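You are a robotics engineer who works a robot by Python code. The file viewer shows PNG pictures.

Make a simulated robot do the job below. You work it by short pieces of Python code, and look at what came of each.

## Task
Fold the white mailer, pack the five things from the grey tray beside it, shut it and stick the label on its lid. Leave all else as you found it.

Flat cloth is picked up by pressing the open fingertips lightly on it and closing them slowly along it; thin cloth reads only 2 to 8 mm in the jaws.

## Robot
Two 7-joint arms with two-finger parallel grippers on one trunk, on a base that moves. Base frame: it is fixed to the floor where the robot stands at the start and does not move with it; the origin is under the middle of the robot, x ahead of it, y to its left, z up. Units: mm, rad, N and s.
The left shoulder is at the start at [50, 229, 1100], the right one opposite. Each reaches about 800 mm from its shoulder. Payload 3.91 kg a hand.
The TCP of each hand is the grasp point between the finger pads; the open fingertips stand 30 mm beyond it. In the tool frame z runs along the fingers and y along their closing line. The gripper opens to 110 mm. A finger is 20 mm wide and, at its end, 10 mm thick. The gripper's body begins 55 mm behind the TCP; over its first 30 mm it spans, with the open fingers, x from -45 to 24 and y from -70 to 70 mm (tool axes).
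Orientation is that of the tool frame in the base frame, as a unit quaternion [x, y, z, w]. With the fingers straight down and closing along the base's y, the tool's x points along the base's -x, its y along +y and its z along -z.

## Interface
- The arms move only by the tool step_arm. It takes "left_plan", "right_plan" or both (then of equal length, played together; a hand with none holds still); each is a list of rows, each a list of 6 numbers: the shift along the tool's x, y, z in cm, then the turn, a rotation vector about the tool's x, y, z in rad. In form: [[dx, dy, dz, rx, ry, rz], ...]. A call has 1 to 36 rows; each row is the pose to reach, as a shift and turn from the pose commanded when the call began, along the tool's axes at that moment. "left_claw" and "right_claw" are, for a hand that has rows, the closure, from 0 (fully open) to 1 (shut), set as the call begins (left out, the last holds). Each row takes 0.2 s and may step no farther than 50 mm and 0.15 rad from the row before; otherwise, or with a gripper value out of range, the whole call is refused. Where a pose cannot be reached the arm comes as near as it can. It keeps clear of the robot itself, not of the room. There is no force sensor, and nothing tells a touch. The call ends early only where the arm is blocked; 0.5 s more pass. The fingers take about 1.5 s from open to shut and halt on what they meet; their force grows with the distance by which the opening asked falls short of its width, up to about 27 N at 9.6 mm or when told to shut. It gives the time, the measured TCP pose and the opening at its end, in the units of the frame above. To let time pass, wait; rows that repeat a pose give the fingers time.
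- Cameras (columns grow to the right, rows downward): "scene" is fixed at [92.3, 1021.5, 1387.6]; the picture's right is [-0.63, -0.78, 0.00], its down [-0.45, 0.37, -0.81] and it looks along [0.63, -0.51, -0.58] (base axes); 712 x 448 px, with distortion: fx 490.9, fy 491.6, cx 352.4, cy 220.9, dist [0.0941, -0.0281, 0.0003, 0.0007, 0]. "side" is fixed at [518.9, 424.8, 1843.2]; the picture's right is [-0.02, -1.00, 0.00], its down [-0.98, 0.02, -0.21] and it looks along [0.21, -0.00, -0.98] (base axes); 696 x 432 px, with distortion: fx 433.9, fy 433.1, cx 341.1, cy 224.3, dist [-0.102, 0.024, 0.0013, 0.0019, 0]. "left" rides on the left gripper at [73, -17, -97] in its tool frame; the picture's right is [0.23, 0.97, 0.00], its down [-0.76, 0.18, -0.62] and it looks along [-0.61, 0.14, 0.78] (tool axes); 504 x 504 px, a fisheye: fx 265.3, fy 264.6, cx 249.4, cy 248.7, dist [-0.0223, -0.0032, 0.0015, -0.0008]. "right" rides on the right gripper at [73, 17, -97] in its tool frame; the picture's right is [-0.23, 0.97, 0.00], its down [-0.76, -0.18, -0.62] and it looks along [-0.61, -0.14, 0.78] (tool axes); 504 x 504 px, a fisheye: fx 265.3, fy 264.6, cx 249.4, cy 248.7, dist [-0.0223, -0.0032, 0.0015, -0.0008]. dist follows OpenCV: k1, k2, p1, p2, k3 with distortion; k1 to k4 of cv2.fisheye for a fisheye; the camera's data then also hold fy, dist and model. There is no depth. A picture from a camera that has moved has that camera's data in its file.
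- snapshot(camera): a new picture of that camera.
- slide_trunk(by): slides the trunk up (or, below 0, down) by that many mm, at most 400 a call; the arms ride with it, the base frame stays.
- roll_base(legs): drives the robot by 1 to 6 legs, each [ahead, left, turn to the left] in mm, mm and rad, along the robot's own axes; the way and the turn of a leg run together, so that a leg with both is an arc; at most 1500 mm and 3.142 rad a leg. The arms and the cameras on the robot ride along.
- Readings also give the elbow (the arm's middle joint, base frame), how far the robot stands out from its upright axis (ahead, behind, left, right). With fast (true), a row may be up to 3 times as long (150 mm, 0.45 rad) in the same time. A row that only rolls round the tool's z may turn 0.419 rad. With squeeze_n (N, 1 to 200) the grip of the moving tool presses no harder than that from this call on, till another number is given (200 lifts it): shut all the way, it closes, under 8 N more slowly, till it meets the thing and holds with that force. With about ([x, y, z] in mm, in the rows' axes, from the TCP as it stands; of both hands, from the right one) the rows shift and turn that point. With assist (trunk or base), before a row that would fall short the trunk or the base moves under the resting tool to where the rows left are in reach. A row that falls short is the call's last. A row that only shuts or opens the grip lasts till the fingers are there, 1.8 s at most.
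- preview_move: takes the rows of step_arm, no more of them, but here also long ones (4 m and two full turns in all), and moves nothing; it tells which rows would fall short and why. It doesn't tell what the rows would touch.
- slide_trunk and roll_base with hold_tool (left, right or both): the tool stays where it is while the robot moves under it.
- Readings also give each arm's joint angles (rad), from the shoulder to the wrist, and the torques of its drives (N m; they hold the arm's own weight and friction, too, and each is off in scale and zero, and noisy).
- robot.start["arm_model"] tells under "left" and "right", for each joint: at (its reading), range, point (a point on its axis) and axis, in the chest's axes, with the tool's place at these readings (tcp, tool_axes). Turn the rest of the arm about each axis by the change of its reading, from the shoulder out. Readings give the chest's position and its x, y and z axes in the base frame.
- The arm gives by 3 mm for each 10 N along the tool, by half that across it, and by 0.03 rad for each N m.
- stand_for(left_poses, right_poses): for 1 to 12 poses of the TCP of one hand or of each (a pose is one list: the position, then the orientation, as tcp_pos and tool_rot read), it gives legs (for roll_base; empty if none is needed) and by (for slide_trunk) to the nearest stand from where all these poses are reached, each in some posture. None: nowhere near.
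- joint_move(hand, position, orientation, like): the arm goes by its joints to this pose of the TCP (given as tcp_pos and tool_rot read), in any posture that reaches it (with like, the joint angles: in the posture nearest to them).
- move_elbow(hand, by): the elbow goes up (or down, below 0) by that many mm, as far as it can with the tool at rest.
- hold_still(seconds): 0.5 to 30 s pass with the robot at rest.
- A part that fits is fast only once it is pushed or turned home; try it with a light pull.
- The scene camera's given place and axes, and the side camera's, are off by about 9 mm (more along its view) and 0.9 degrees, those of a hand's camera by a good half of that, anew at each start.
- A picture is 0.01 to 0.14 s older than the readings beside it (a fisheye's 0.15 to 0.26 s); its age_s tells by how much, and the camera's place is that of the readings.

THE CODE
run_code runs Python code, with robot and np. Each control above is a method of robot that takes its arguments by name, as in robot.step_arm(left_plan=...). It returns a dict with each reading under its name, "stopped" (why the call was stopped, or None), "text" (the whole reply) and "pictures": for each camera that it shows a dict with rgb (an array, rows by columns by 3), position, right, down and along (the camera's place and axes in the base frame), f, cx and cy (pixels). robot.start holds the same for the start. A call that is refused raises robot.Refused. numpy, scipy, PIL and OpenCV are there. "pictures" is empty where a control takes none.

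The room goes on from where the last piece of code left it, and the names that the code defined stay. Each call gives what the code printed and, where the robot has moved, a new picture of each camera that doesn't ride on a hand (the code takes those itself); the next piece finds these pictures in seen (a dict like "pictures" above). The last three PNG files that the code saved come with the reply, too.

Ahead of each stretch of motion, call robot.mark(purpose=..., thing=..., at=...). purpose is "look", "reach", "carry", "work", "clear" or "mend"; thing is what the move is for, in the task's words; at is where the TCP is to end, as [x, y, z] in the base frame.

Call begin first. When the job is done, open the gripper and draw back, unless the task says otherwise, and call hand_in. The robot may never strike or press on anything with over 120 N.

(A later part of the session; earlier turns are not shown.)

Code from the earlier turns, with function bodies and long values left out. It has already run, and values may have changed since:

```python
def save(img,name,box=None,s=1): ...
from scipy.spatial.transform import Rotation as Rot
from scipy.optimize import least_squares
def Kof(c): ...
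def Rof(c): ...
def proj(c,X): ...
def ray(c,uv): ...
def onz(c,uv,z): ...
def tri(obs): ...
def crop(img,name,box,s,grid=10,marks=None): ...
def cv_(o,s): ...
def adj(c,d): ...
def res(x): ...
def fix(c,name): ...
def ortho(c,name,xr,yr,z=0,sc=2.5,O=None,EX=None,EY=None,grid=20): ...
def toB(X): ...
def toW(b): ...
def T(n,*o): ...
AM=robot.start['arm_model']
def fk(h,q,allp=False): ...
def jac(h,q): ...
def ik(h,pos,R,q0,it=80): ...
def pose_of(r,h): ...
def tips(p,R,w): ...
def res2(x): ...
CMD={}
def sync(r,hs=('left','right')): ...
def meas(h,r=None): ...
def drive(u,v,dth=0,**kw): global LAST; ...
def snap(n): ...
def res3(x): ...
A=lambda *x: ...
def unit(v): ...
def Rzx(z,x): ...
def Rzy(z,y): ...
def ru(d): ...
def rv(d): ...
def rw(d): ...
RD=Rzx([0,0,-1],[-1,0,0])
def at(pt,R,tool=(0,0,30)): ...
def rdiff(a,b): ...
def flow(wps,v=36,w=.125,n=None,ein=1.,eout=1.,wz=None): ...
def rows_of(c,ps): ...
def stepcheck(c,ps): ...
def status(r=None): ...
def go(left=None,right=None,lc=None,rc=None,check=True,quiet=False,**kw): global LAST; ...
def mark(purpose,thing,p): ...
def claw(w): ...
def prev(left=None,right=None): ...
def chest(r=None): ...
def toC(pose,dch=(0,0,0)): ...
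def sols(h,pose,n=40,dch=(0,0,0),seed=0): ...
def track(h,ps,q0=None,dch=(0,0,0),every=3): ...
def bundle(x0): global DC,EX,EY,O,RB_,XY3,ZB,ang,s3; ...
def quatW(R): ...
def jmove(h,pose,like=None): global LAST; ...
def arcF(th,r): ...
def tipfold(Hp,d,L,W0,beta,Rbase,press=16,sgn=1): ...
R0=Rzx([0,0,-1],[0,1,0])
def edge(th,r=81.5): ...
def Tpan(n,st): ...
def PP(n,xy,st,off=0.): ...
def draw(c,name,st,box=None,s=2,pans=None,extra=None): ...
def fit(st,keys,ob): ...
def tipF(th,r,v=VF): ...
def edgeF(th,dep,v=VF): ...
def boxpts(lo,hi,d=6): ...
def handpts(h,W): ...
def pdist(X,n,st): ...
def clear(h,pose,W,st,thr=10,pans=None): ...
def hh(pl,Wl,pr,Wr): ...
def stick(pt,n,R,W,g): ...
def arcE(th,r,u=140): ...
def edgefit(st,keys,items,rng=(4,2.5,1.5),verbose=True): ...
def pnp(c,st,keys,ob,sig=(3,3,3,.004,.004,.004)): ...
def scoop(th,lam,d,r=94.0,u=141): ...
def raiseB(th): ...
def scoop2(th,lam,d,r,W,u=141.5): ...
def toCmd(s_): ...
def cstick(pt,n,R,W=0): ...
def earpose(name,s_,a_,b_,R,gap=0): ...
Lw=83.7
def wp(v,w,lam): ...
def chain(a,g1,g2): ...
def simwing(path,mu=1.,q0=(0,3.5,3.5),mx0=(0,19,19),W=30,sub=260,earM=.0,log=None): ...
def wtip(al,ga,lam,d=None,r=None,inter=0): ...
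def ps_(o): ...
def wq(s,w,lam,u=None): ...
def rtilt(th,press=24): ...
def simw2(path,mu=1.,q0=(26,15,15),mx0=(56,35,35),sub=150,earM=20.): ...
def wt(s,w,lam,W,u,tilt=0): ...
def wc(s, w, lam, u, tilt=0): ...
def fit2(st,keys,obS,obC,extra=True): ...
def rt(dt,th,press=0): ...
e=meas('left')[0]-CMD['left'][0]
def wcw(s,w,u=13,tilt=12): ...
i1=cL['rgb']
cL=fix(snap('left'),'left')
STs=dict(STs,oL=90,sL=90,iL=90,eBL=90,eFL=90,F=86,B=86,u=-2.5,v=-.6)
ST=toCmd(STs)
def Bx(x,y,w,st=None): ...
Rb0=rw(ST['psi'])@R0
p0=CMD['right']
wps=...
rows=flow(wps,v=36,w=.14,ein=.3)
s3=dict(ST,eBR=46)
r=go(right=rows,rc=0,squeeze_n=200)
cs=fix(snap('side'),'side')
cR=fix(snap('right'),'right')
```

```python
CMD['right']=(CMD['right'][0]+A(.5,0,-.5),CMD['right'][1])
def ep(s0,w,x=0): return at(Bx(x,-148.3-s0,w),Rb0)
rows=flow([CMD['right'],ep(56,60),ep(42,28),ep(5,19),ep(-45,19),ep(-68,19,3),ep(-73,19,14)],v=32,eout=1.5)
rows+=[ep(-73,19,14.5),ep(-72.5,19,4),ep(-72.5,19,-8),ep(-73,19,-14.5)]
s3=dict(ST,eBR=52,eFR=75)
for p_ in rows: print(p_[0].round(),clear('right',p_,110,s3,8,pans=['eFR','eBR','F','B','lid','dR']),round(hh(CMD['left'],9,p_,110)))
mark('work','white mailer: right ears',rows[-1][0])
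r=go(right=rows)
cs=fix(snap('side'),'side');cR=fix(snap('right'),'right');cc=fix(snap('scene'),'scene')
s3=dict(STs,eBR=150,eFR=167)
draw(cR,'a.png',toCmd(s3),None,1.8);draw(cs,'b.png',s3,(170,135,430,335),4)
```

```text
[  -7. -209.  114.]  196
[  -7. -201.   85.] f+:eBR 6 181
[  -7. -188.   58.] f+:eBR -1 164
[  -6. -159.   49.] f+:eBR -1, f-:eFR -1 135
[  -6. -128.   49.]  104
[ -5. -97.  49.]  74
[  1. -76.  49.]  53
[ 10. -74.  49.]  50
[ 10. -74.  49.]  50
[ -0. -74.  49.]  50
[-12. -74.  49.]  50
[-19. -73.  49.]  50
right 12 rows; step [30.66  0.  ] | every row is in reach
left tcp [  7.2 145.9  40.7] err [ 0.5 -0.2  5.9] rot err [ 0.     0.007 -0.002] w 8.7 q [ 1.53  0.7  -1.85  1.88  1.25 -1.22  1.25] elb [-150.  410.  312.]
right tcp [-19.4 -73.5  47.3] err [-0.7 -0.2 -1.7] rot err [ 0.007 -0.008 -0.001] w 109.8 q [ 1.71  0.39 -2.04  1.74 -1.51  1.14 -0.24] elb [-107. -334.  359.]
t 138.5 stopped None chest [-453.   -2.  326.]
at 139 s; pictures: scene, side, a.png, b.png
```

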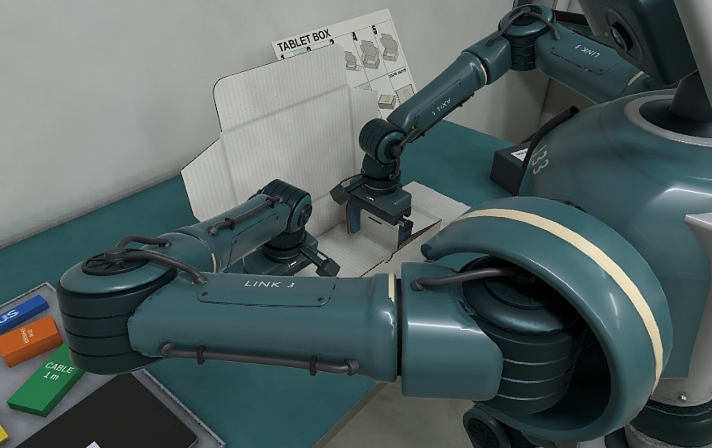

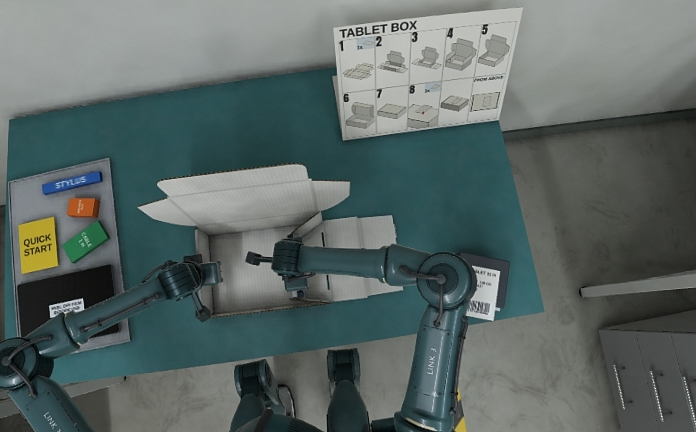

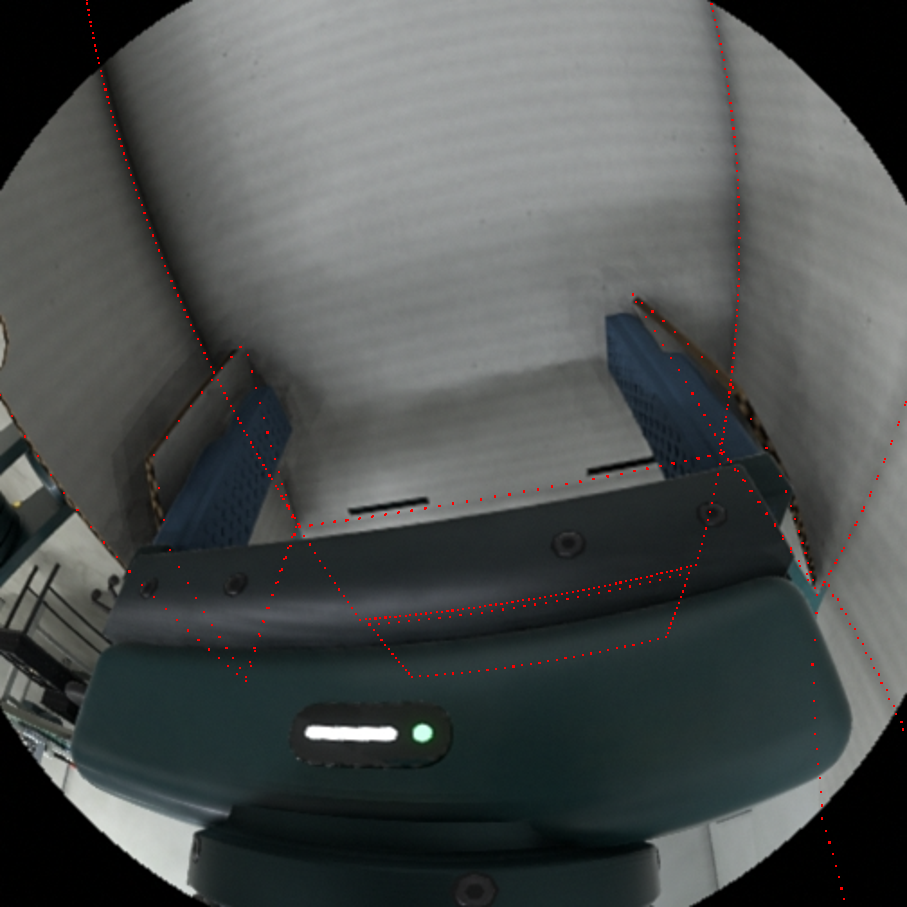

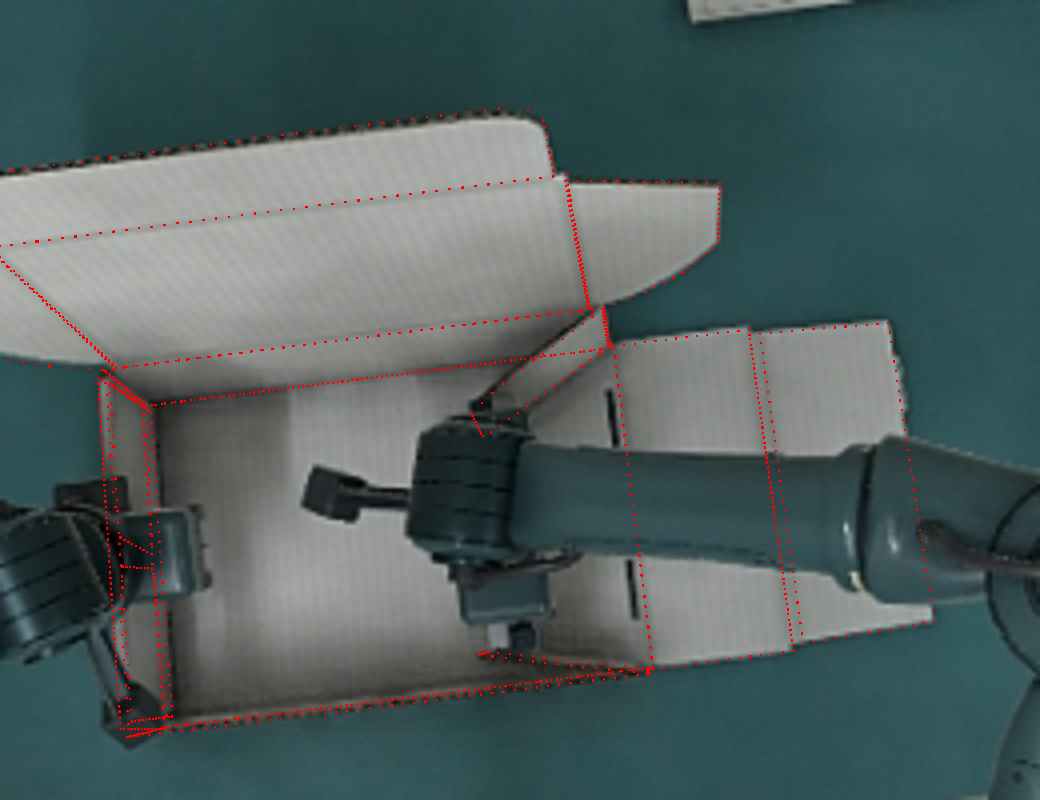

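```python
print(Lw)
cs=fix(snap('side'),'side')
STs=edgefit(STs,['u','v','psi'],[(cs,'iR',(93.3,-320),(70,-320)),(cs,'iR',(-93.3,-320),(-70,-320)),(cs,'iR',(96.5,-239.5),(93.3,-320)),(cs,'iR',(-96.5,-239.5),(-93.3,-320)),(cs,'oR',(100,-160),(100,-233)),(cs,'oR',(-100,-160),(-100,-233)),(cs,'oL',(30,233),(100,233))])
STs.update(eBR=84,eFR=84);ST=toCmd(STs);Rb0=rw(ST['psi'])@R0;RbD=rw(ST['psi'])@RD
dR_=rw(ST['psi'])@A(0,1,0);HwR=PP('iR',(0,-236.3),ST)*[1,1,0]
land=tipfold(HwR-dR_*.6,dR_,Lw,109.8,-1.3,RbD,press=15)[0];print(land[0],HwR-dR_*Lw)
hov=(land[0]+[0,0,15],land[1])
wps=[CMD['right'],ep(-60,20,-3),ep(-25,20),ep(15,21),at(Bx(0,-148.3-52,24),rw(12)@Rb0),at(Bx(0,-148.3-90,24),rw(48)@Rb0),hov]
rows=flow(wps,v=32,w=.14)
for p_ in rows: print(p_[0].round(),clear('right',p_,110,ST,8,pans=['eFR','eBR','F','B','lid','dR']))
mark('reach','white mailer: right side flap',land[0])
r=go(right=rows)
cs=fix(snap('side'),'side');cR=fix(snap('right'),'right');cc=fix(snap('scene'),'scene')
draw(cR,'a.png',ST,None,1.8);draw(cs,'b.png',STs,(170,135,430,335),4)
```

```text
83.7
{'u': -0.62, 'v': -0.3, 'psi': -1.46} n 44 med 0.2
[  -7.406 -264.238   28.132] [  -8.773 -317.896    0.   ]
[ -8. -81.  50.] 
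[  -4. -112.   50.] 
[  -4. -142.   50.] f+:eBR -1, f-:eFR -1
[  -5. -173.   52.] 
[  -6. -193.   54.] 
[  -6. -206.   54.] 
[  -6. -216.   54.] 
[  -6. -223.   54.] 
[  -7. -230.   54.] 
[  -7. -236.   54.] 
[  -7. -243.   53.] 
[  -7. -249.   52.] 
[  -7. -254.   50.] 
[  -7. -259.   47.] 
[  -7. -263.   44.] 
[  -7. -264.   43.] 
right 16 rows; step [30.831  0.135] | every row is in reach
left tcp [  7.3 145.9  40.7] err [ 0.6 -0.2  5.9] rot err [ 0.     0.007 -0.002] w 8.7 q [ 1.53  0.7  -1.86  1.88  1.24 -1.22  1.25] elb [-150.  410.  312.]
right tcp [  -6.9 -263.8   40.8] err [ 0.5  0.4 -2.3] rot err [ 0.004 -0.006  0.004] w 110.3 q [ 1.75  0.89 -2.13  1.81 -1.56  1.14 -2.23] elb [-197. -463.  359.]
t 142.3 stopped None chest [-452.   -2.  328.]
at 142 s; pictures: scene, side, a.png, b.png
```

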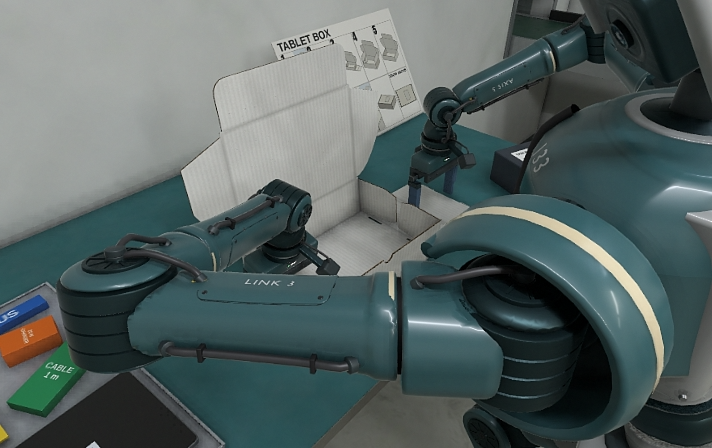

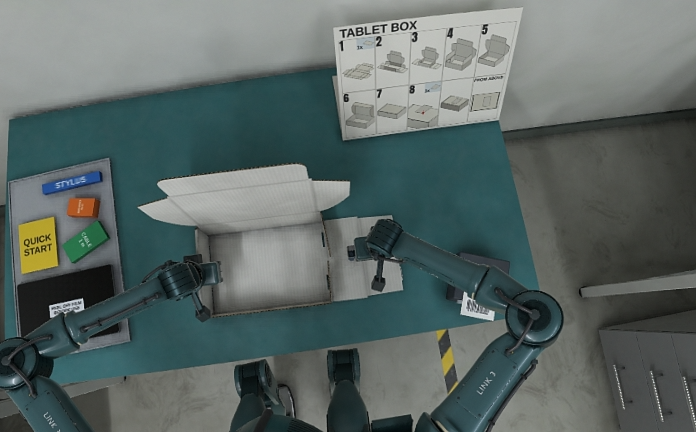

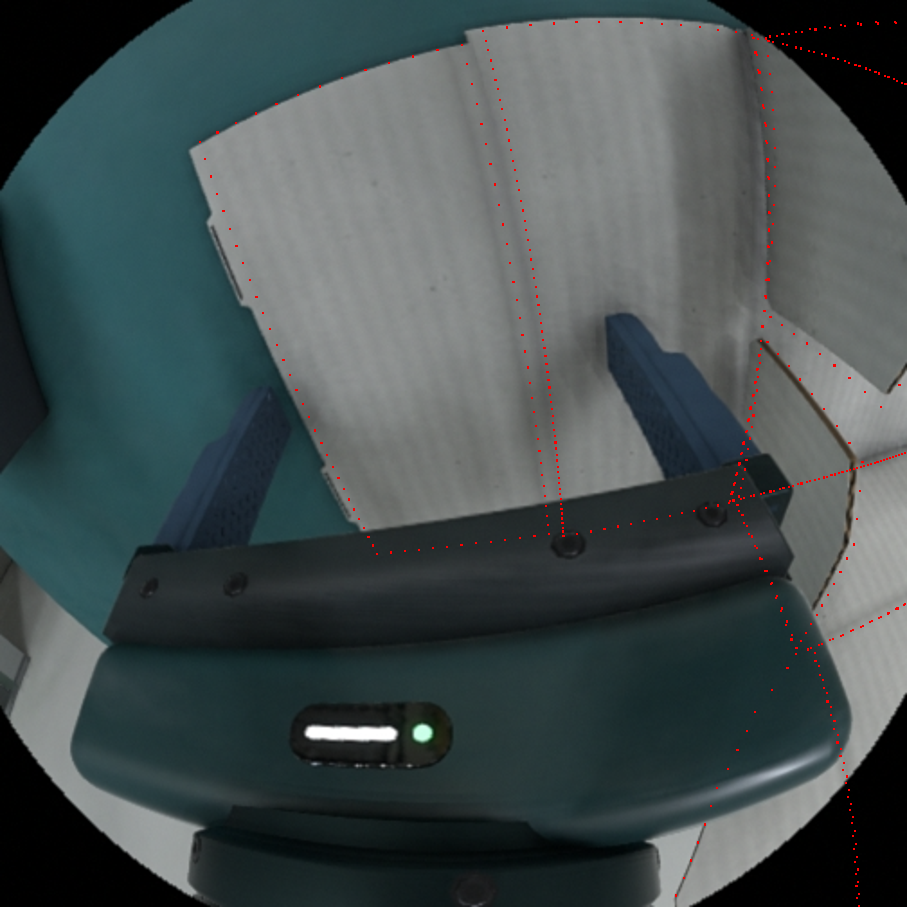

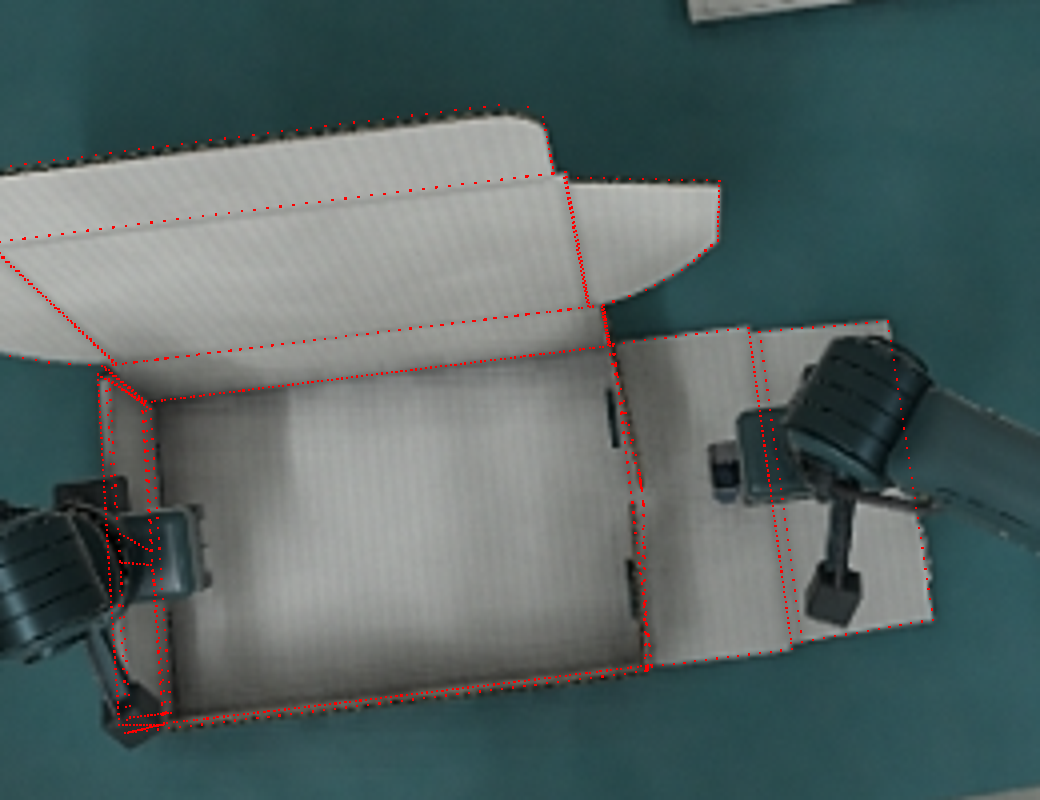

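```python
CMD['right']=(CMD['right'][0]+A(0,0,-1.8),CMD['right'][1])
def camat(h,pic,pose=None):
    """calibrated hand camera, placed by the commanded (noise-free) position"""
    p,R=pose or CMD[h];Rm=meas(h)[1];c=dict(pic)
    c['position']=toW(p+Rm@A(73,17 if h=='right' else -17,-97));return fix(c,h)
raw=snap('right');print(toB(raw['position']),CMD['right'][0]+CMD['right'][1]@A(73,17,-97),meas('right')[0]+meas('right')[1]@A(73,17,-97))
cR2=camat('right',raw)
for c in (cR,cR2):
    s_=edgefit(ST,['u','v','psi'],[(c,'iR',(-93.3,-320),(-70,-320)),(c,'iR',(-36,-320),(36,-320)),(c,'iR',(-96.5,-239.5),(-93.3,-320)),(c,'oR',(-100,-160),(-100,-233))],rng=(4,2.5,1.5))
    print(PP('iR',(0,-320),s_))
pR,RR=CMD['right'];print('pad',pR+RR@A(0,-55,30))
draw(cR2,'a.png',s_,(90,10,330,300),3.6,pans=['iR','oR'],extra=[pR+meas('right')[1]@A(x,-55,30) for x in(-10,10)])
```

```text
[ -80.056 -246.713  138.618] [ -79.933 -244.744  138.218] [ -80.102 -245.001  137.347]
{'u': -4.75, 'v': -0.52, 'psi': -0.56} n 28 med 0.09
[  -7.878 -320.505    1.8  ]
{'u': -5.24, 'v': 1.19, 'psi': -0.54} n 28 med 0.1
[  -8.256 -318.796    1.8  ]
pad [  -8.812 -319.416   11.695]
at 142 s; pictures: a.png
```

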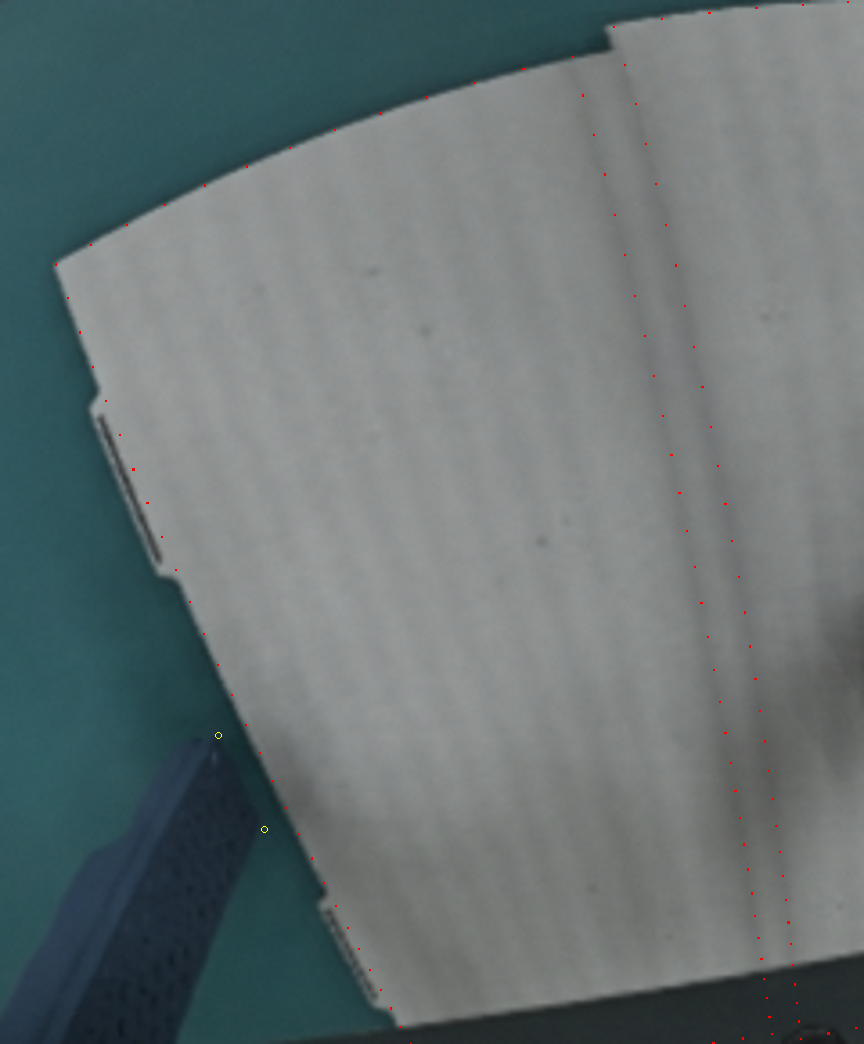

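```python
HwR=HwR-dR_*1.0
land=tipfold(HwR-dR_*.8,dR_,Lw,109.8,-1.3,RbD,press=15)[0]
sq=tipfold(HwR+dR_*.8,dR_,Lw,107.5,-1.2,RbD,press=17)[0]
r=go(right=[(land[0]+[0,-.2,7],land[1]),land],quiet=True)
mark('work','white mailer: right side flap',sq[0])
r=go(right=[sq,sq,sq],rc=claw(90),squeeze_n=16,check=False)
raw=snap('right');crop(raw['rgb'],'a.png',(90,150,400,300),3.4)
```

```text
right 2 rows; step [7.003 0.   ] | every row is in reach
left tcp [  7.3 145.9  40.7] err [ 0.6 -0.2  5.9] rot err [ 0.002  0.009 -0.   ] w 8.7 q [ 1.53  0.69 -1.86  1.88  1.25 -1.22  1.25] elb [-149.  410.  312.]
right tcp [  -5.4 -265.6   34.1] err [ 2.  -0.7  6.4] rot err [ 0.025 -0.009 -0.   ] w 103.2 q [ 1.75  0.88 -2.15  1.79 -1.55  1.1  -2.25] elb [-194. -463.  353.]
t 144.3 stopped None chest [-453.   -3.  328.]
at 145 s; pictures: scene, side, a.png
```

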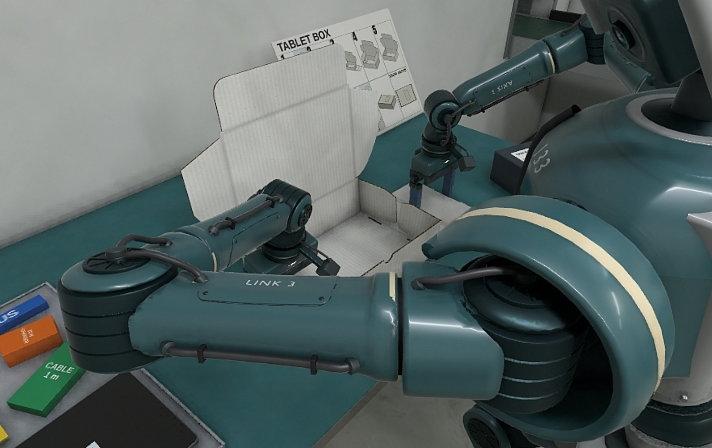

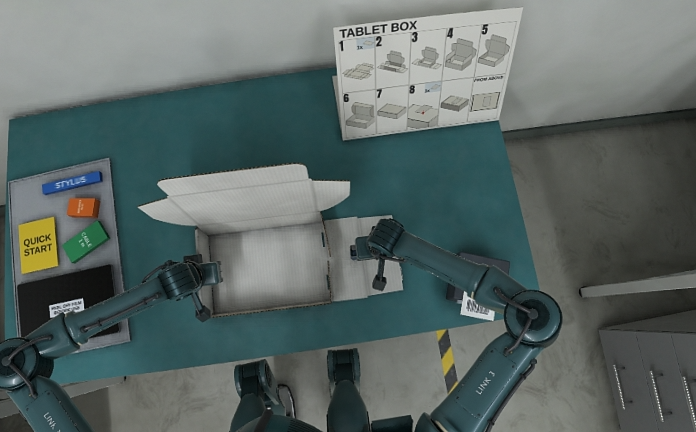

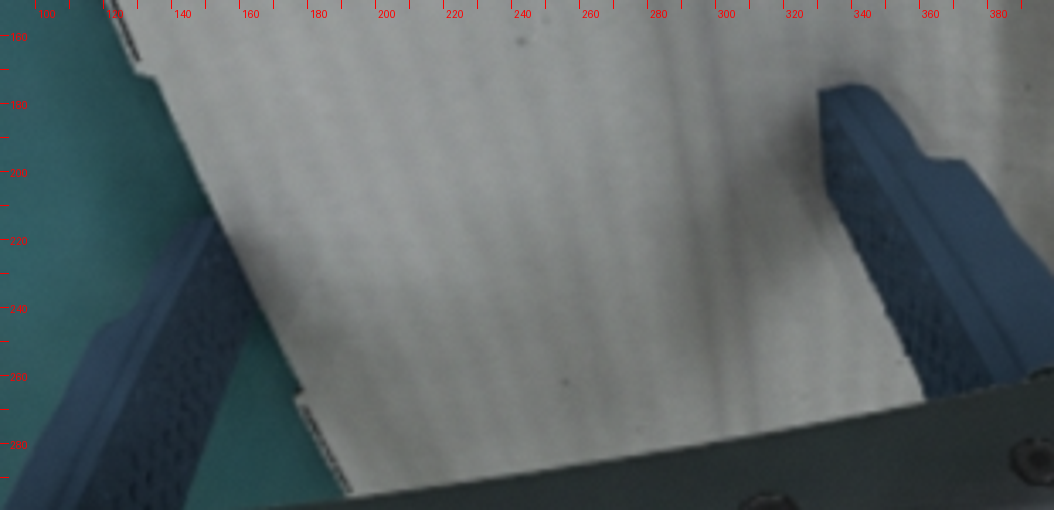

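```python
out=[tipfold(HwR+dR_*1.8,dR_,Lw,102.8,b_,RbD,press=17) for b_ in(0,2.5,6,10,14.5,19,24,28,31)]
pB=[o[0] for o in out];print(out[-1][1:],clear('right',pB[-1],out[-1][1],ST,15,pans=['eFR','eBR','F','B','lid','dR']))
mark('work','white mailer: right side flap',pB[-1][0]);r=go(right=pB)
raw=snap('right');save(raw['rgb'],'a.png',None,1.6)
```

```text
(np.float64(96.39583828341969), np.float64(42.03147096642909)) f+:table -2, f+:eFR 3, f+:eBR 3, body:eFR -1, body:eBR -1
right 9 rows; step [6.088 0.085] | every row is in reach
left tcp [  6.3 145.7  40. ] err [-0.5 -0.5  5.2] rot err [ 0.002  0.009 -0.   ] w 8.7 q [ 1.53  0.69 -1.86  1.88  1.24 -1.22  1.25] elb [-150.  409.  314.]
right tcp [  -4.  -243.5   59.3] err [ 2.8 -3.6  4.2] rot err [-0.001 -0.014 -0.003] w 91.6 q [ 1.77  0.51 -2.19  1.74 -1.69  1.55 -1.9 ] elb [-128. -368.  372.]
t 148.0 stopped None chest [-453.   -2.  329.]
at 148 s; pictures: scene, side, a.png
```

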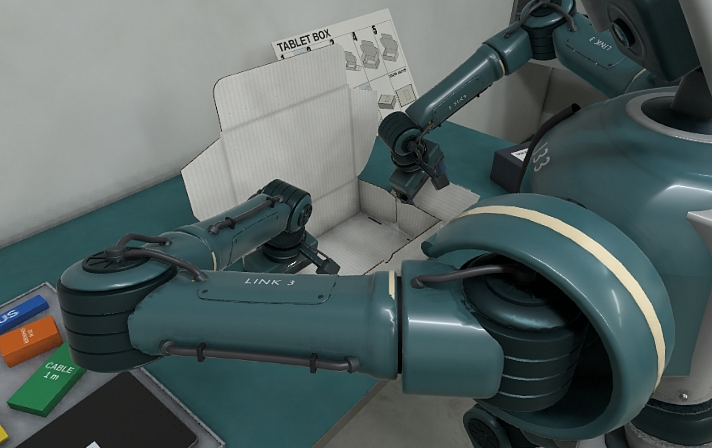

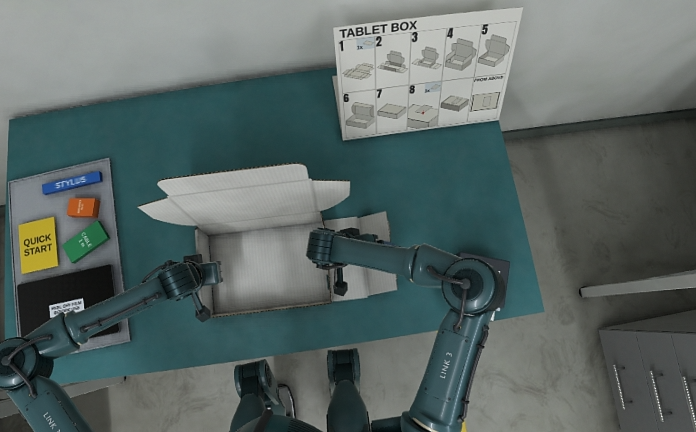

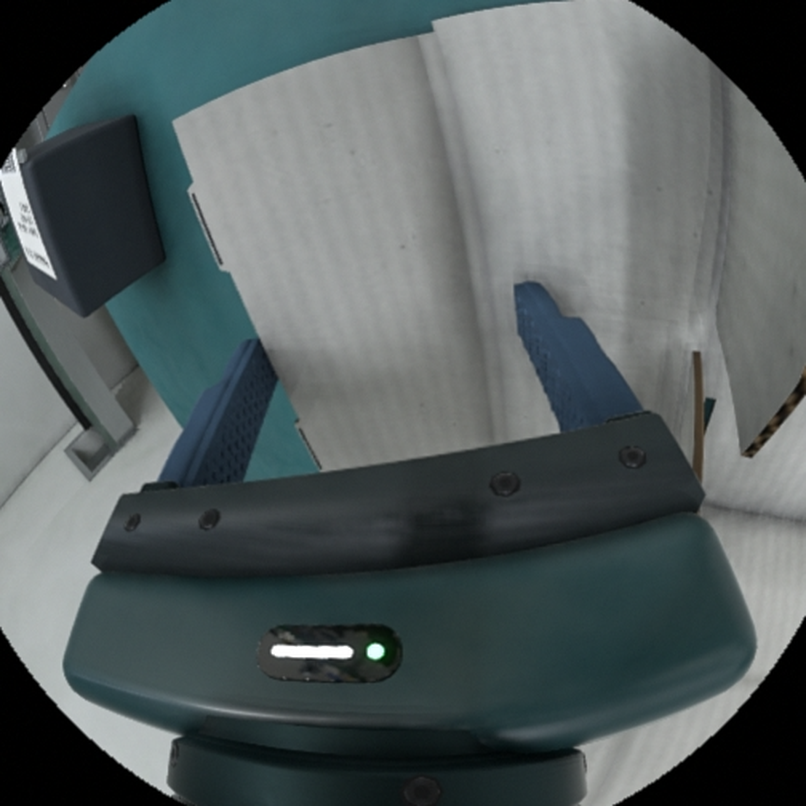

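```python
ST=dict(ST,v=1.1,u=-2.,psi=-1.25);RbD=rw(ST['psi'])@RD
def wtR(s,w,lam,W,x=0,tilt=0):
    return at(Bx(x,-148.3-s,w+2.8),rw(ST['psi'])@rv(-tilt)@ru(lam)@RD,(0,W/2+10,30))
def wcR(s,w,lam,x=0,tilt=0):
    return at(Bx(x,-148.3-s,w+2.8),rw(ST['psi'])@rv(-tilt)@ru(lam)@RD)
p0=CMD['right']
wps=[p0,(p0[0]+[0,-24,14],rw(ST['psi'])@ru(-20)@RD),wtR(135,32,-8,44),wtR(172,26,0,44),wtR(179,12,2,44),wtR(177.5,2.4,2,44)]
rows=flow(wps,v=28,w=.13,ein=.5)
sF=dict(ST,sR=5,iR=5,eFR=88)
for i,p_ in enumerate(rows): print((p_[0]+p_[1]@A(0,32,30)).round(),clear('right',p_,max(44,92-14*i),sF,5,pans=['iR','oR','eFR','eBR']))
mark('reach','white mailer: right side flap',rows[-1][0])
r=go(right=rows,rc=claw(44),squeeze_n=200)
raw=snap('right');cR=camat('right',raw);cc=fix(snap('scene'),'scene');cs=fix(snap('side'),'side')
draw(cR,'a.png',sF,(150,0,504,330),3,pans=['iR','oR']);draw(cc,'b.png',dict(STs,sR=5,iR=5),(380,160,490,240),9,pans=['iR','oR'])
```

```text
[  -6. -234.   24.] 
[  -6. -246.   30.] 
[  -7. -266.   33.] 
[  -8. -288.   35.] 
[  -9. -311.   32.] 
[  -9. -326.   16.] 
[  -9. -325.    5.] f+:table 4, f-:table 2
right 7 rows; step [25.997  0.121] | every row is in reach
left tcp [  6.3 145.8  40. ] err [-0.5 -0.4  5.2] rot err [ 0.     0.007 -0.002] w 8.7 q [ 1.53  0.7  -1.86  1.88  1.24 -1.22  1.25] elb [-151.  408.  313.]
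right tcp [  -9.8 -358.5   34.4] err [ 0.  -0.9  0.4] rot err [ 0.009 -0.007  0.002] w 44.4 q [ 1.71  1.11 -2.1   1.72 -1.53  1.14 -2.54] elb [-252. -503.  339.]
t 149.9 stopped None chest [-452.   -2.  329.]
at 150 s; pictures: scene, side, a.png, b.png
```

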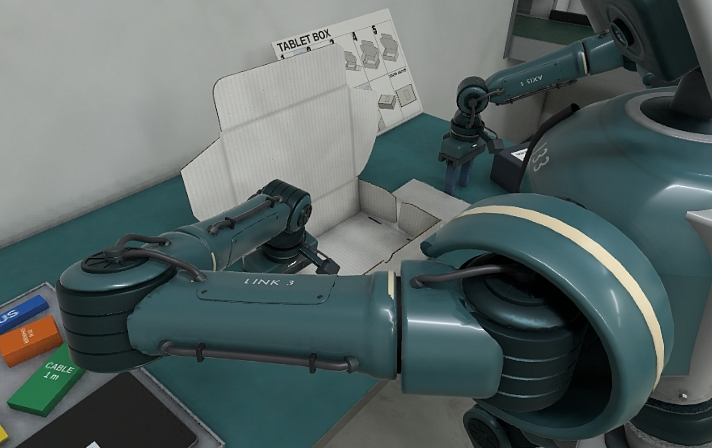

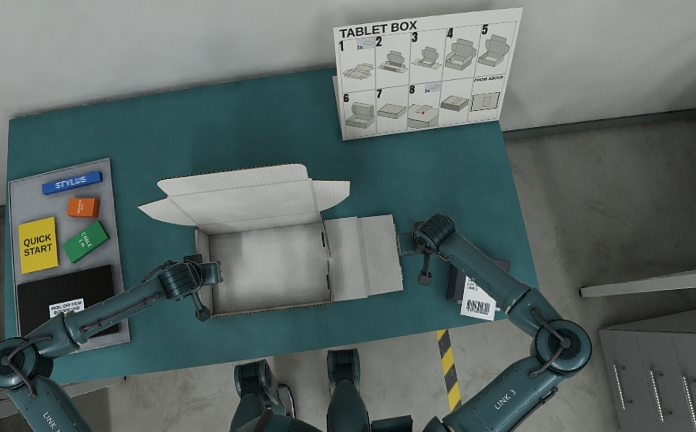

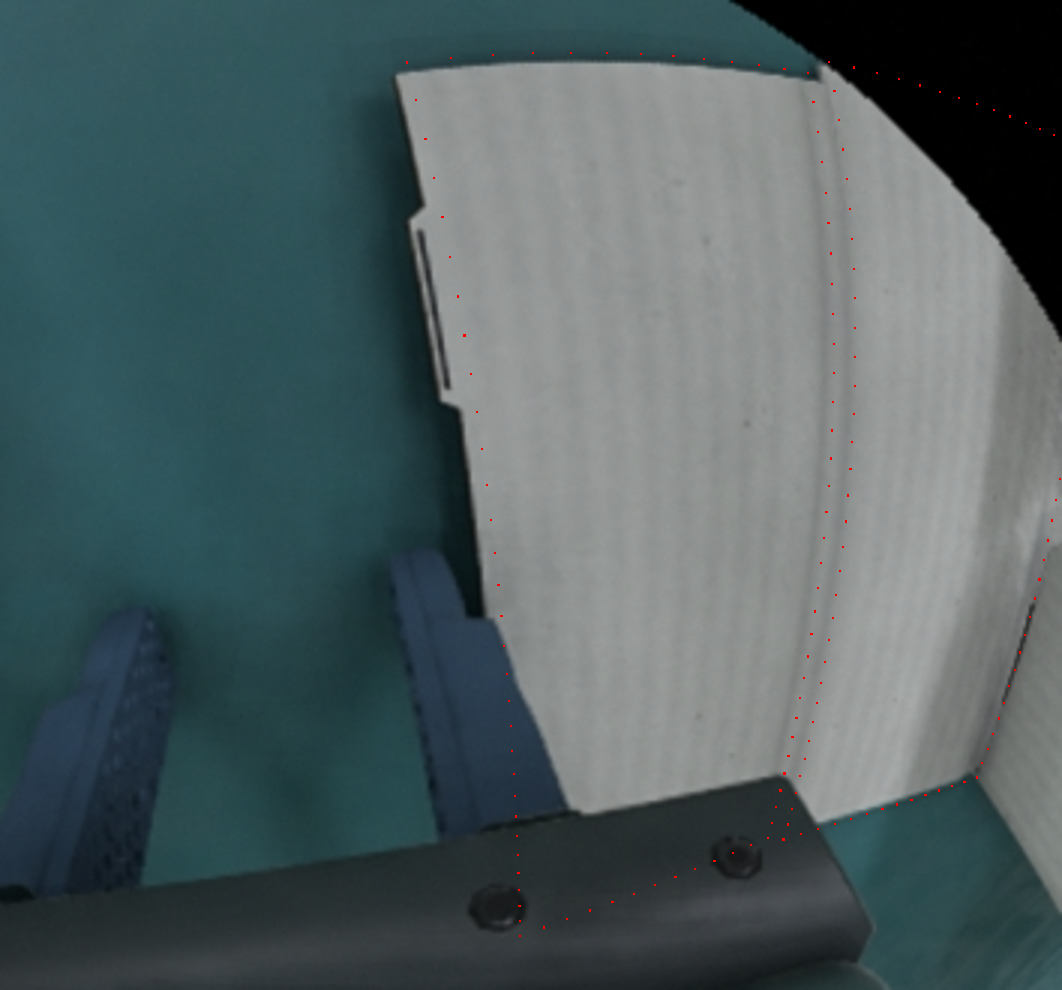

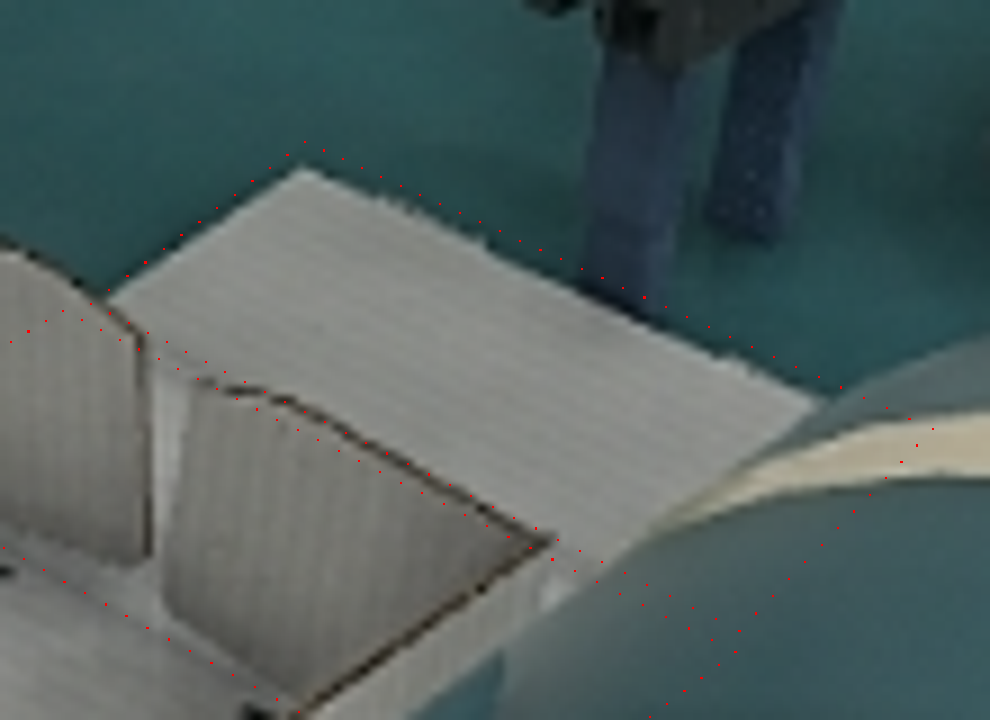

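```python
d=cv_((150,0),3);b=cv_((380,160),9)
def f(x):
    s_=dict(sF,u=x[0],v=x[1],psi=x[2],sR=x[3]/2,iR=x[3]/2);o=[]
    for n,xy,uv in[('iR',(-93.3,-320),d(397,75)),('oR',(-100,-233),d(822,66)),('oR',(100,-233),d(818,822)),('oR',(100,-148.3),d(975,775)),('iR',(-96.5,-233),d(821,82))]:
        o+=list(proj(cR,toW(PP(n,xy,s_,1.4)))[0]-uv)
    for uv in[d(424,205),d(462,410),d(484,612)]:
        P=proj(cR,toW([PP('iR',(t,-320),s_,1.4) for t in np.linspace(-93,20,600)]));o.append((np.interp(uv[1],P[:,1],P[:,0])-uv[0]))
    return o
q=least_squares(f,[-2,1,-1,7]);print(q.x.round(2),q.fun.round(1))
sF=dict(sF,u=q.x[0],v=q.x[1],psi=q.x[2],sR=q.x[3]/2,iR=q.x[3]/2)
print('edge',PP('iR',(0,-320),sF,1.4),PP('iR',(0,-320),sF,-1.4))
pR,RR=CMD['right'];Rm=meas('right')[1];print('T back corner',pR+Rm@A(0,32,30),'N',pR+Rm@A(0,-32,30))
draw(cR,'a.png',sF,(260,160,350,290),8,pans=['iR'],extra=[pR+Rm@A(10,22.2+y,z) for y,z in[(0,30),(7,30),(10,30),(10,20),(10,5),(14,5),(14,-20),(14,-50),(0,5)]])
```

```text
[-8.38  2.07  0.22  5.58] [-2.7  1.9  1.5 -2.5 -7.6  5.6  4.2 -1.   2.8 -2.4 -0.8  1.   4.2]
edge [  -7.157 -317.405   11.344] [  -7.156 -317.677    8.557]
T back corner [  -8.993 -324.371    5.494] N [ -10.232 -388.298    2.695]
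at 150 s; pictures: a.png
```

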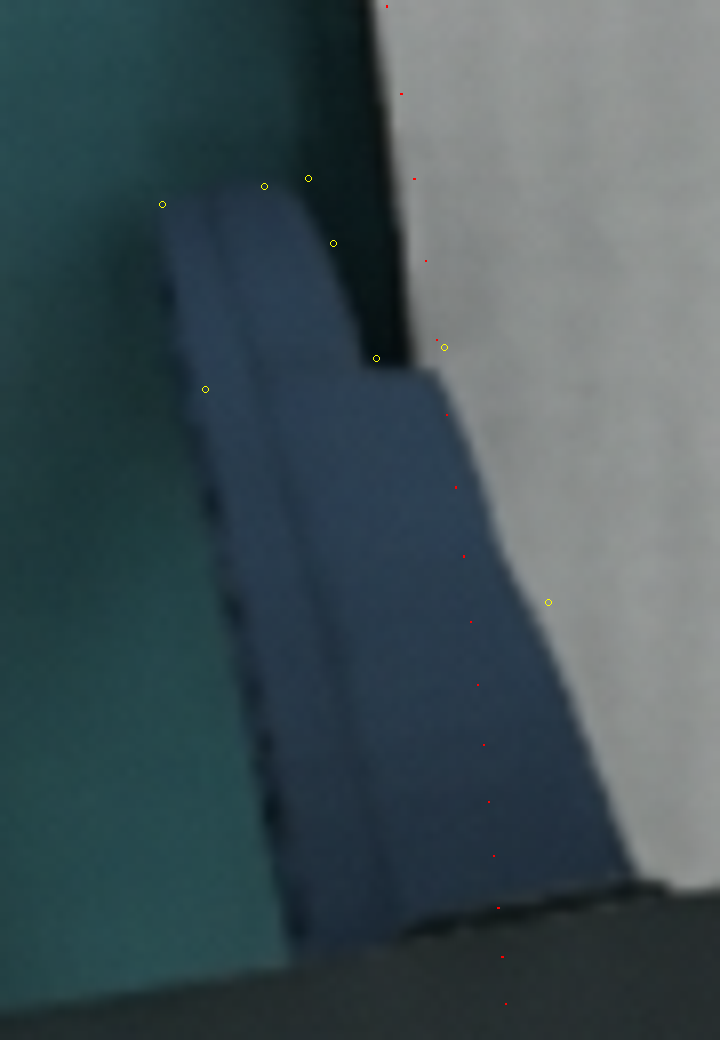

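```python
pa=[(177.5,2.2,2,44),(169.2,2.0,2,44),(168.4,5,3,44),(165.8,15,7,44),(160,28,12,44),(150,38,16,44),(136,45,19,44),(118,52,20,44),(104,62,20,44)]
pb=[(88,76,20,62),(66,96,18,62),(36,115,14,62),(4,124,10,62),(-26,122,8,62),(-48,109,9,62),(-58,92,10,62)]
pc=[(-53,75,9,44),(-46,55,6,44),(-41,36,2,44),(-36,20,0,44),(-20,8,0,14)]
for mu in (1.5,1.,.6):
    print(mu,end=' ');ps_(simw2(pa+pb+pc,mu,q0=(0,3.5,3.5),mx0=(0,19,19),sub=110))
rows=[wtR(*x) for x in pa[1:]]
track('right',rows+[wtR(*x) for x in pb+pc],every=2);print(AM['right']['range'])
```

```text
1.5 [(0, 7, [('tip', 6)], 11.4), (0, 10, [('tip', 6)], 13.3), (-1, 18, [('tip', 7)], 13.4), (-1, 29, [('tip', 7)], 14.2), (-3, 42, [('tip', 8)], 20.6), (0, 52, [('tip', 19)], 3.2), (0, 67, [('tip', 25)], 1.9), (3, 74, [('tip', 24), (0, 56)], 1.4), (10, 80, [(0, 56)], 1.5), (25, 80, [(0, 56)], 1.4), (44, 75, [(0, 56)], 1.1), (62, 70, [(0, 56)], 1.0), (76, 69, [(0, 56)], 1.2), (84, 77, [(0, 56)], 1.5), (88, 92, [(1, 46)], 2.0), (90, 113, [(1, 41), ('Nedge', 67)], 19.1), (91, 139, [(1, 42)], 4.6), (81, 153, [(1, 63), ('Npad', 49)], 4.6), (79, 163, [(1, 74), ('Npad', 63)], 4.9), (88, 178, [(1, 77), ('Npad', 77)], 7.3)]
1.0 [(0, 7, [('tip', 6)], 11.4), (0, 10, [('tip', 6)], 13.3), (-1, 18, [('tip', 7)], 13.4), (-1, 29, [('tip', 7)], 14.2), (-1, 40, [('tip', 13)], 4.9), (0, 51, [('tip', 20)], 2.1), (0, 66, [('tip', 26), (2, 80)], 1.4), (5, 71, [(2, 78)], 1.4), (12, 77, [(0, 53)], 1.7), (27, 77, [(0, 53)], 1.5), (46, 71, [(0, 53)], 1.2), (64, 66, [(0, 53)], 1.1), (78, 65, [(0, 53)], 1.3), (86, 74, [(0, 53)], 1.5), (90, 90, [(1, 43)], 2.1), (90, 113, [(1, 40), ('Nedge', 67)], 12.3), (85, 137, [(1, 50)], 3.2), (81, 153, [(1, 63), ('Npad', 49)], 4.2), (79, 163, [(1, 74), ('Npad', 63)], 4.5), (88, 178, [(1, 77), ('Npad', 77)],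 5.9)]
0.6 [(0, 7, [('tip', 6)], 11.4), (0, 10, [('tip', 6)], 13.3), (-1, 18, [('tip', 7)], 13.4), (0, 28, [('tip', 10)], 4.7), (0, 39, [('tip', 14)], 1.9), (2, 49, [('tip', 22)], 1.8), (7, 57, [('tip', 34)], 1.1), (15, 56, [('tip', 41), (2, 65)], 1.2), (25, 56, [(0, 36)], 2.1), (40, 54, [(0, 36)], 1.8), (60, 43, [(0, 36)], 1.1), (73, 47, [(0, 42)], 1.2), (83, 54, [(0, 46)], 1.4), (91, 65, [(0, 46)], 1.6), (92, 88, [(1, 41)], 2.2), (90, 113, [(1, 40), ('Nedge', 67)], 8.4), (83, 137, [(1, 52), ('Npad', 35)], 3.6), (81, 153, [(1, 63), ('Npad', 49)], 4.0), (79, 163, [(1, 75), ('Npad', 63)], 4.0), (88, 178, [(1, 77), ('Npad', 77)], 5.0)]
0 [ 1.54  1.13 -1.87  1.73 -1.61  1.23 -2.51] elb [ 200. -501.  -11.] m 0.49 e 0.0
2 [ 1.38  1.17 -1.64  1.72 -1.57  1.28 -2.59] elb [ 186. -507.  -27.] m 0.42 e 0.0
4 [ 1.28  1.2  -1.48  1.71 -1.45  1.28 -2.67] elb [ 175. -511.  -35.] m 0.33 e 0.0
6 [ 1.22  1.18 -1.38  1.74 -1.42  1.28 -2.63] elb [ 180. -508.  -44.] m 0.38 e 0.0
8 [ 1.24  1.15 -1.34  1.78 -1.43  1.33 -2.54] elb [ 189. -504.  -43.] m 0.46 e 0.0
10 [ 1.41  1.01 -1.39  1.86 -1.48  1.45 -2.29] elb [ 230. -481.  -26.] m 0.56 e 0.0
12 [ 1.56  0.8  -1.54  1.85 -1.5   1.48 -2.08] elb [ 280. -438.   -1.] m 0.53 e 0.0
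14 [ 1.53  0.73 -1.6   1.83 -1.53  1.37 -2.03] elb [ 293. -422.  -10.] m 0.64 e 0.0
16 [ 1.5   0.69 -1.66  1.81 -1.61  1.36 -2.01] elb [ 301. -412.  -19.] m 0.65 e 0.0
18 [ 1.48  0.64 -1.73  1.77 -1.68  1.38 -1.98] elb [ 309. -399.  -26.] m 0.63 e 0.0
19 [ 1.46  0.64 -1.74  1.76 -1.71  1.36 -1.98] elb [ 308. -398.  -33.] m 0.65 e 0.0
[[-1.15192, 2.96706], [-0.40143, 2.56563], [-2.56563, 2.56563], [0.03491, 2.51327], [-2.86234, 2.86234], [-2.00713, 2.00713], [-3.00197, 3.00197]]
at 150 s; pictures: none, as the robot has not moved
```

```python
rows=[wtR(*x) for x in[(172,2,2,44),(168.9,2,2,44),(168.5,4,2.5,44),(167.2,10,5,44),(164,20,9,44)]]
rows+=flow([wtR(*x) for x in[(164,20,9,44),(160,28.5,12,44),(152,38,16,44),(137,45,19,44),(118,51,20,44),(103,58,20,44)]],v=20,ein=.3)
mark('work','white mailer: right side wall',rows[-1][0])
r=go(right=rows)
raw=snap('right');save(raw['rgb'],'a.png',None,1.6)
```

```text
right 10 rows; step [15.902  0.099] | every row is in reach
left tcp [  6.4 145.9  40. ] err [-0.3 -0.2  5.2] rot err [ 0.002  0.009 -0.   ] w 8.7 q [ 1.52  0.69 -1.86  1.88  1.23 -1.21  1.25] elb [-148.  408.  313.]
right tcp [  -7.9 -291.6   77.5] err [ 0.4 -1.1 -0.5] rot err [-0.002 -0.01  -0.002] w 43.8 q [ 1.7   1.14 -1.98  1.76 -1.26  1.08 -2.63] elb [-255. -505.  343.]
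t 152.4 stopped None chest [-452.   -2.  332.]
at 152 s; pictures: scene, side, a.png
```

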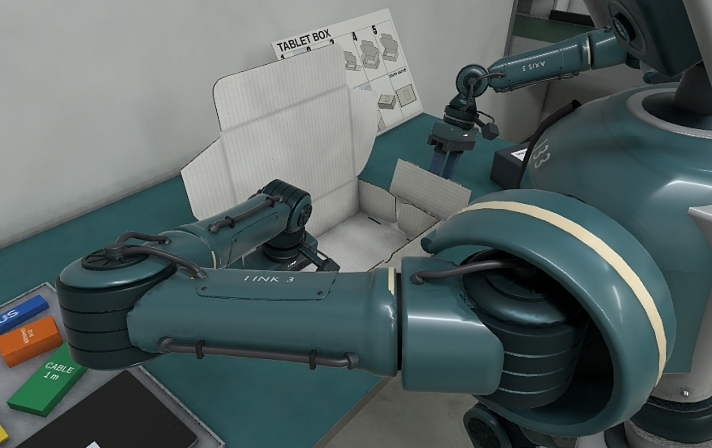

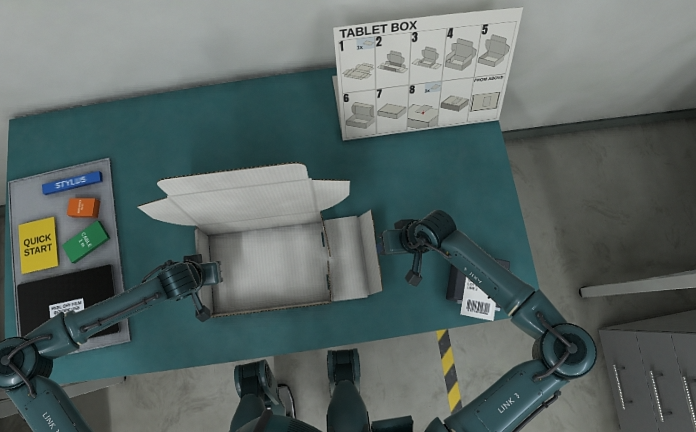

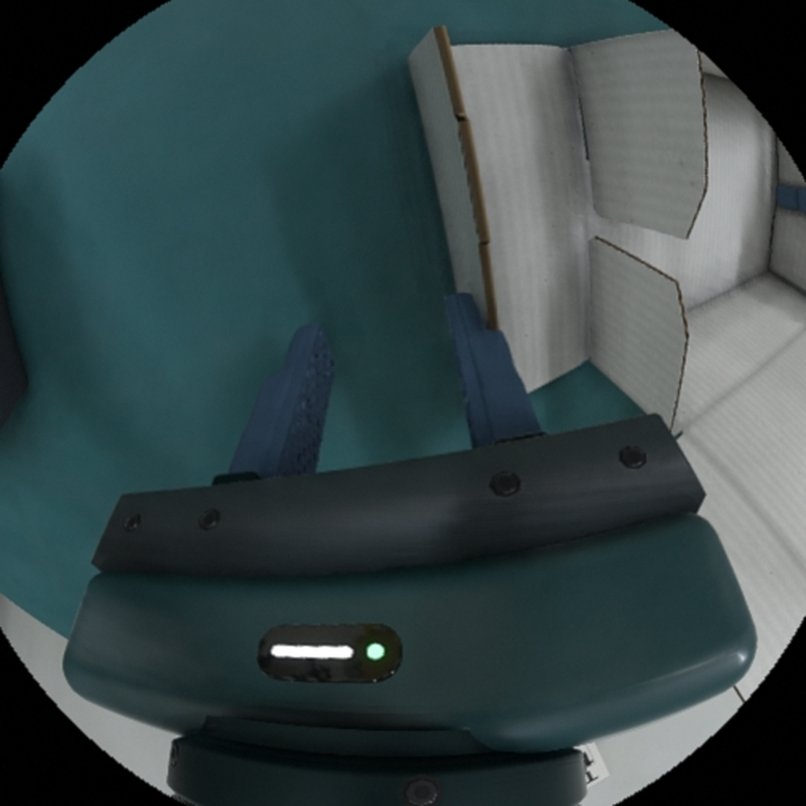

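```python
pb=[(86,76,20,62),(64,96,18,62),(36,114,14,62),(4,123,10,62),(-26,121,8,62),(-48,108,9,62),(-58,94,10,62),(-60,83,10,62)]
rows=flow([CMD['right']]+[wtR(*x) for x in pb],v=26,eout=1.5)
print(hh(CMD['left'],9,rows[-1],62),clear('right',rows[-1],62,ST,25,pans=['F','B','lid','dR']))
mark('work','white mailer: right side wall',rows[-1][0])
r=go(right=rows,rc=claw(62));print(r['right_joint torques'])
raw=snap('right');cR=camat('right',raw);draw(cR,'a.png',dict(ST,oR=90,sR=48,iR=48),None,1.8,pans=['oR','iR','F','B','base'])
```

```text
154.20804290260415 
right 10 rows; step [24.457  0.05 ] | every row is in reach
left tcp [  6.4 145.9  39.9] err [-0.3 -0.2  5.1] rot err [ 0.002  0.009 -0.   ] w 8.7 q [ 1.53  0.69 -1.86  1.88  1.24 -1.22  1.25] elb [-149.  409.  312.]
right tcp [  -4.5 -133.1  110.2] err [ 0.4 -0.3  2. ] rot err [ 0.003 -0.008  0.004] w 61.7 q [ 1.8   0.68 -1.97  1.83 -1.38  1.12 -2.06] elb [-158. -413.  380.]
t 154.9 stopped None chest [-453.   -2.  329.]
[15.38, -1.33, 5.91, -0.07, -0.11, -0.18, 0.09]
at 155 s; pictures: scene, side, a.png
```

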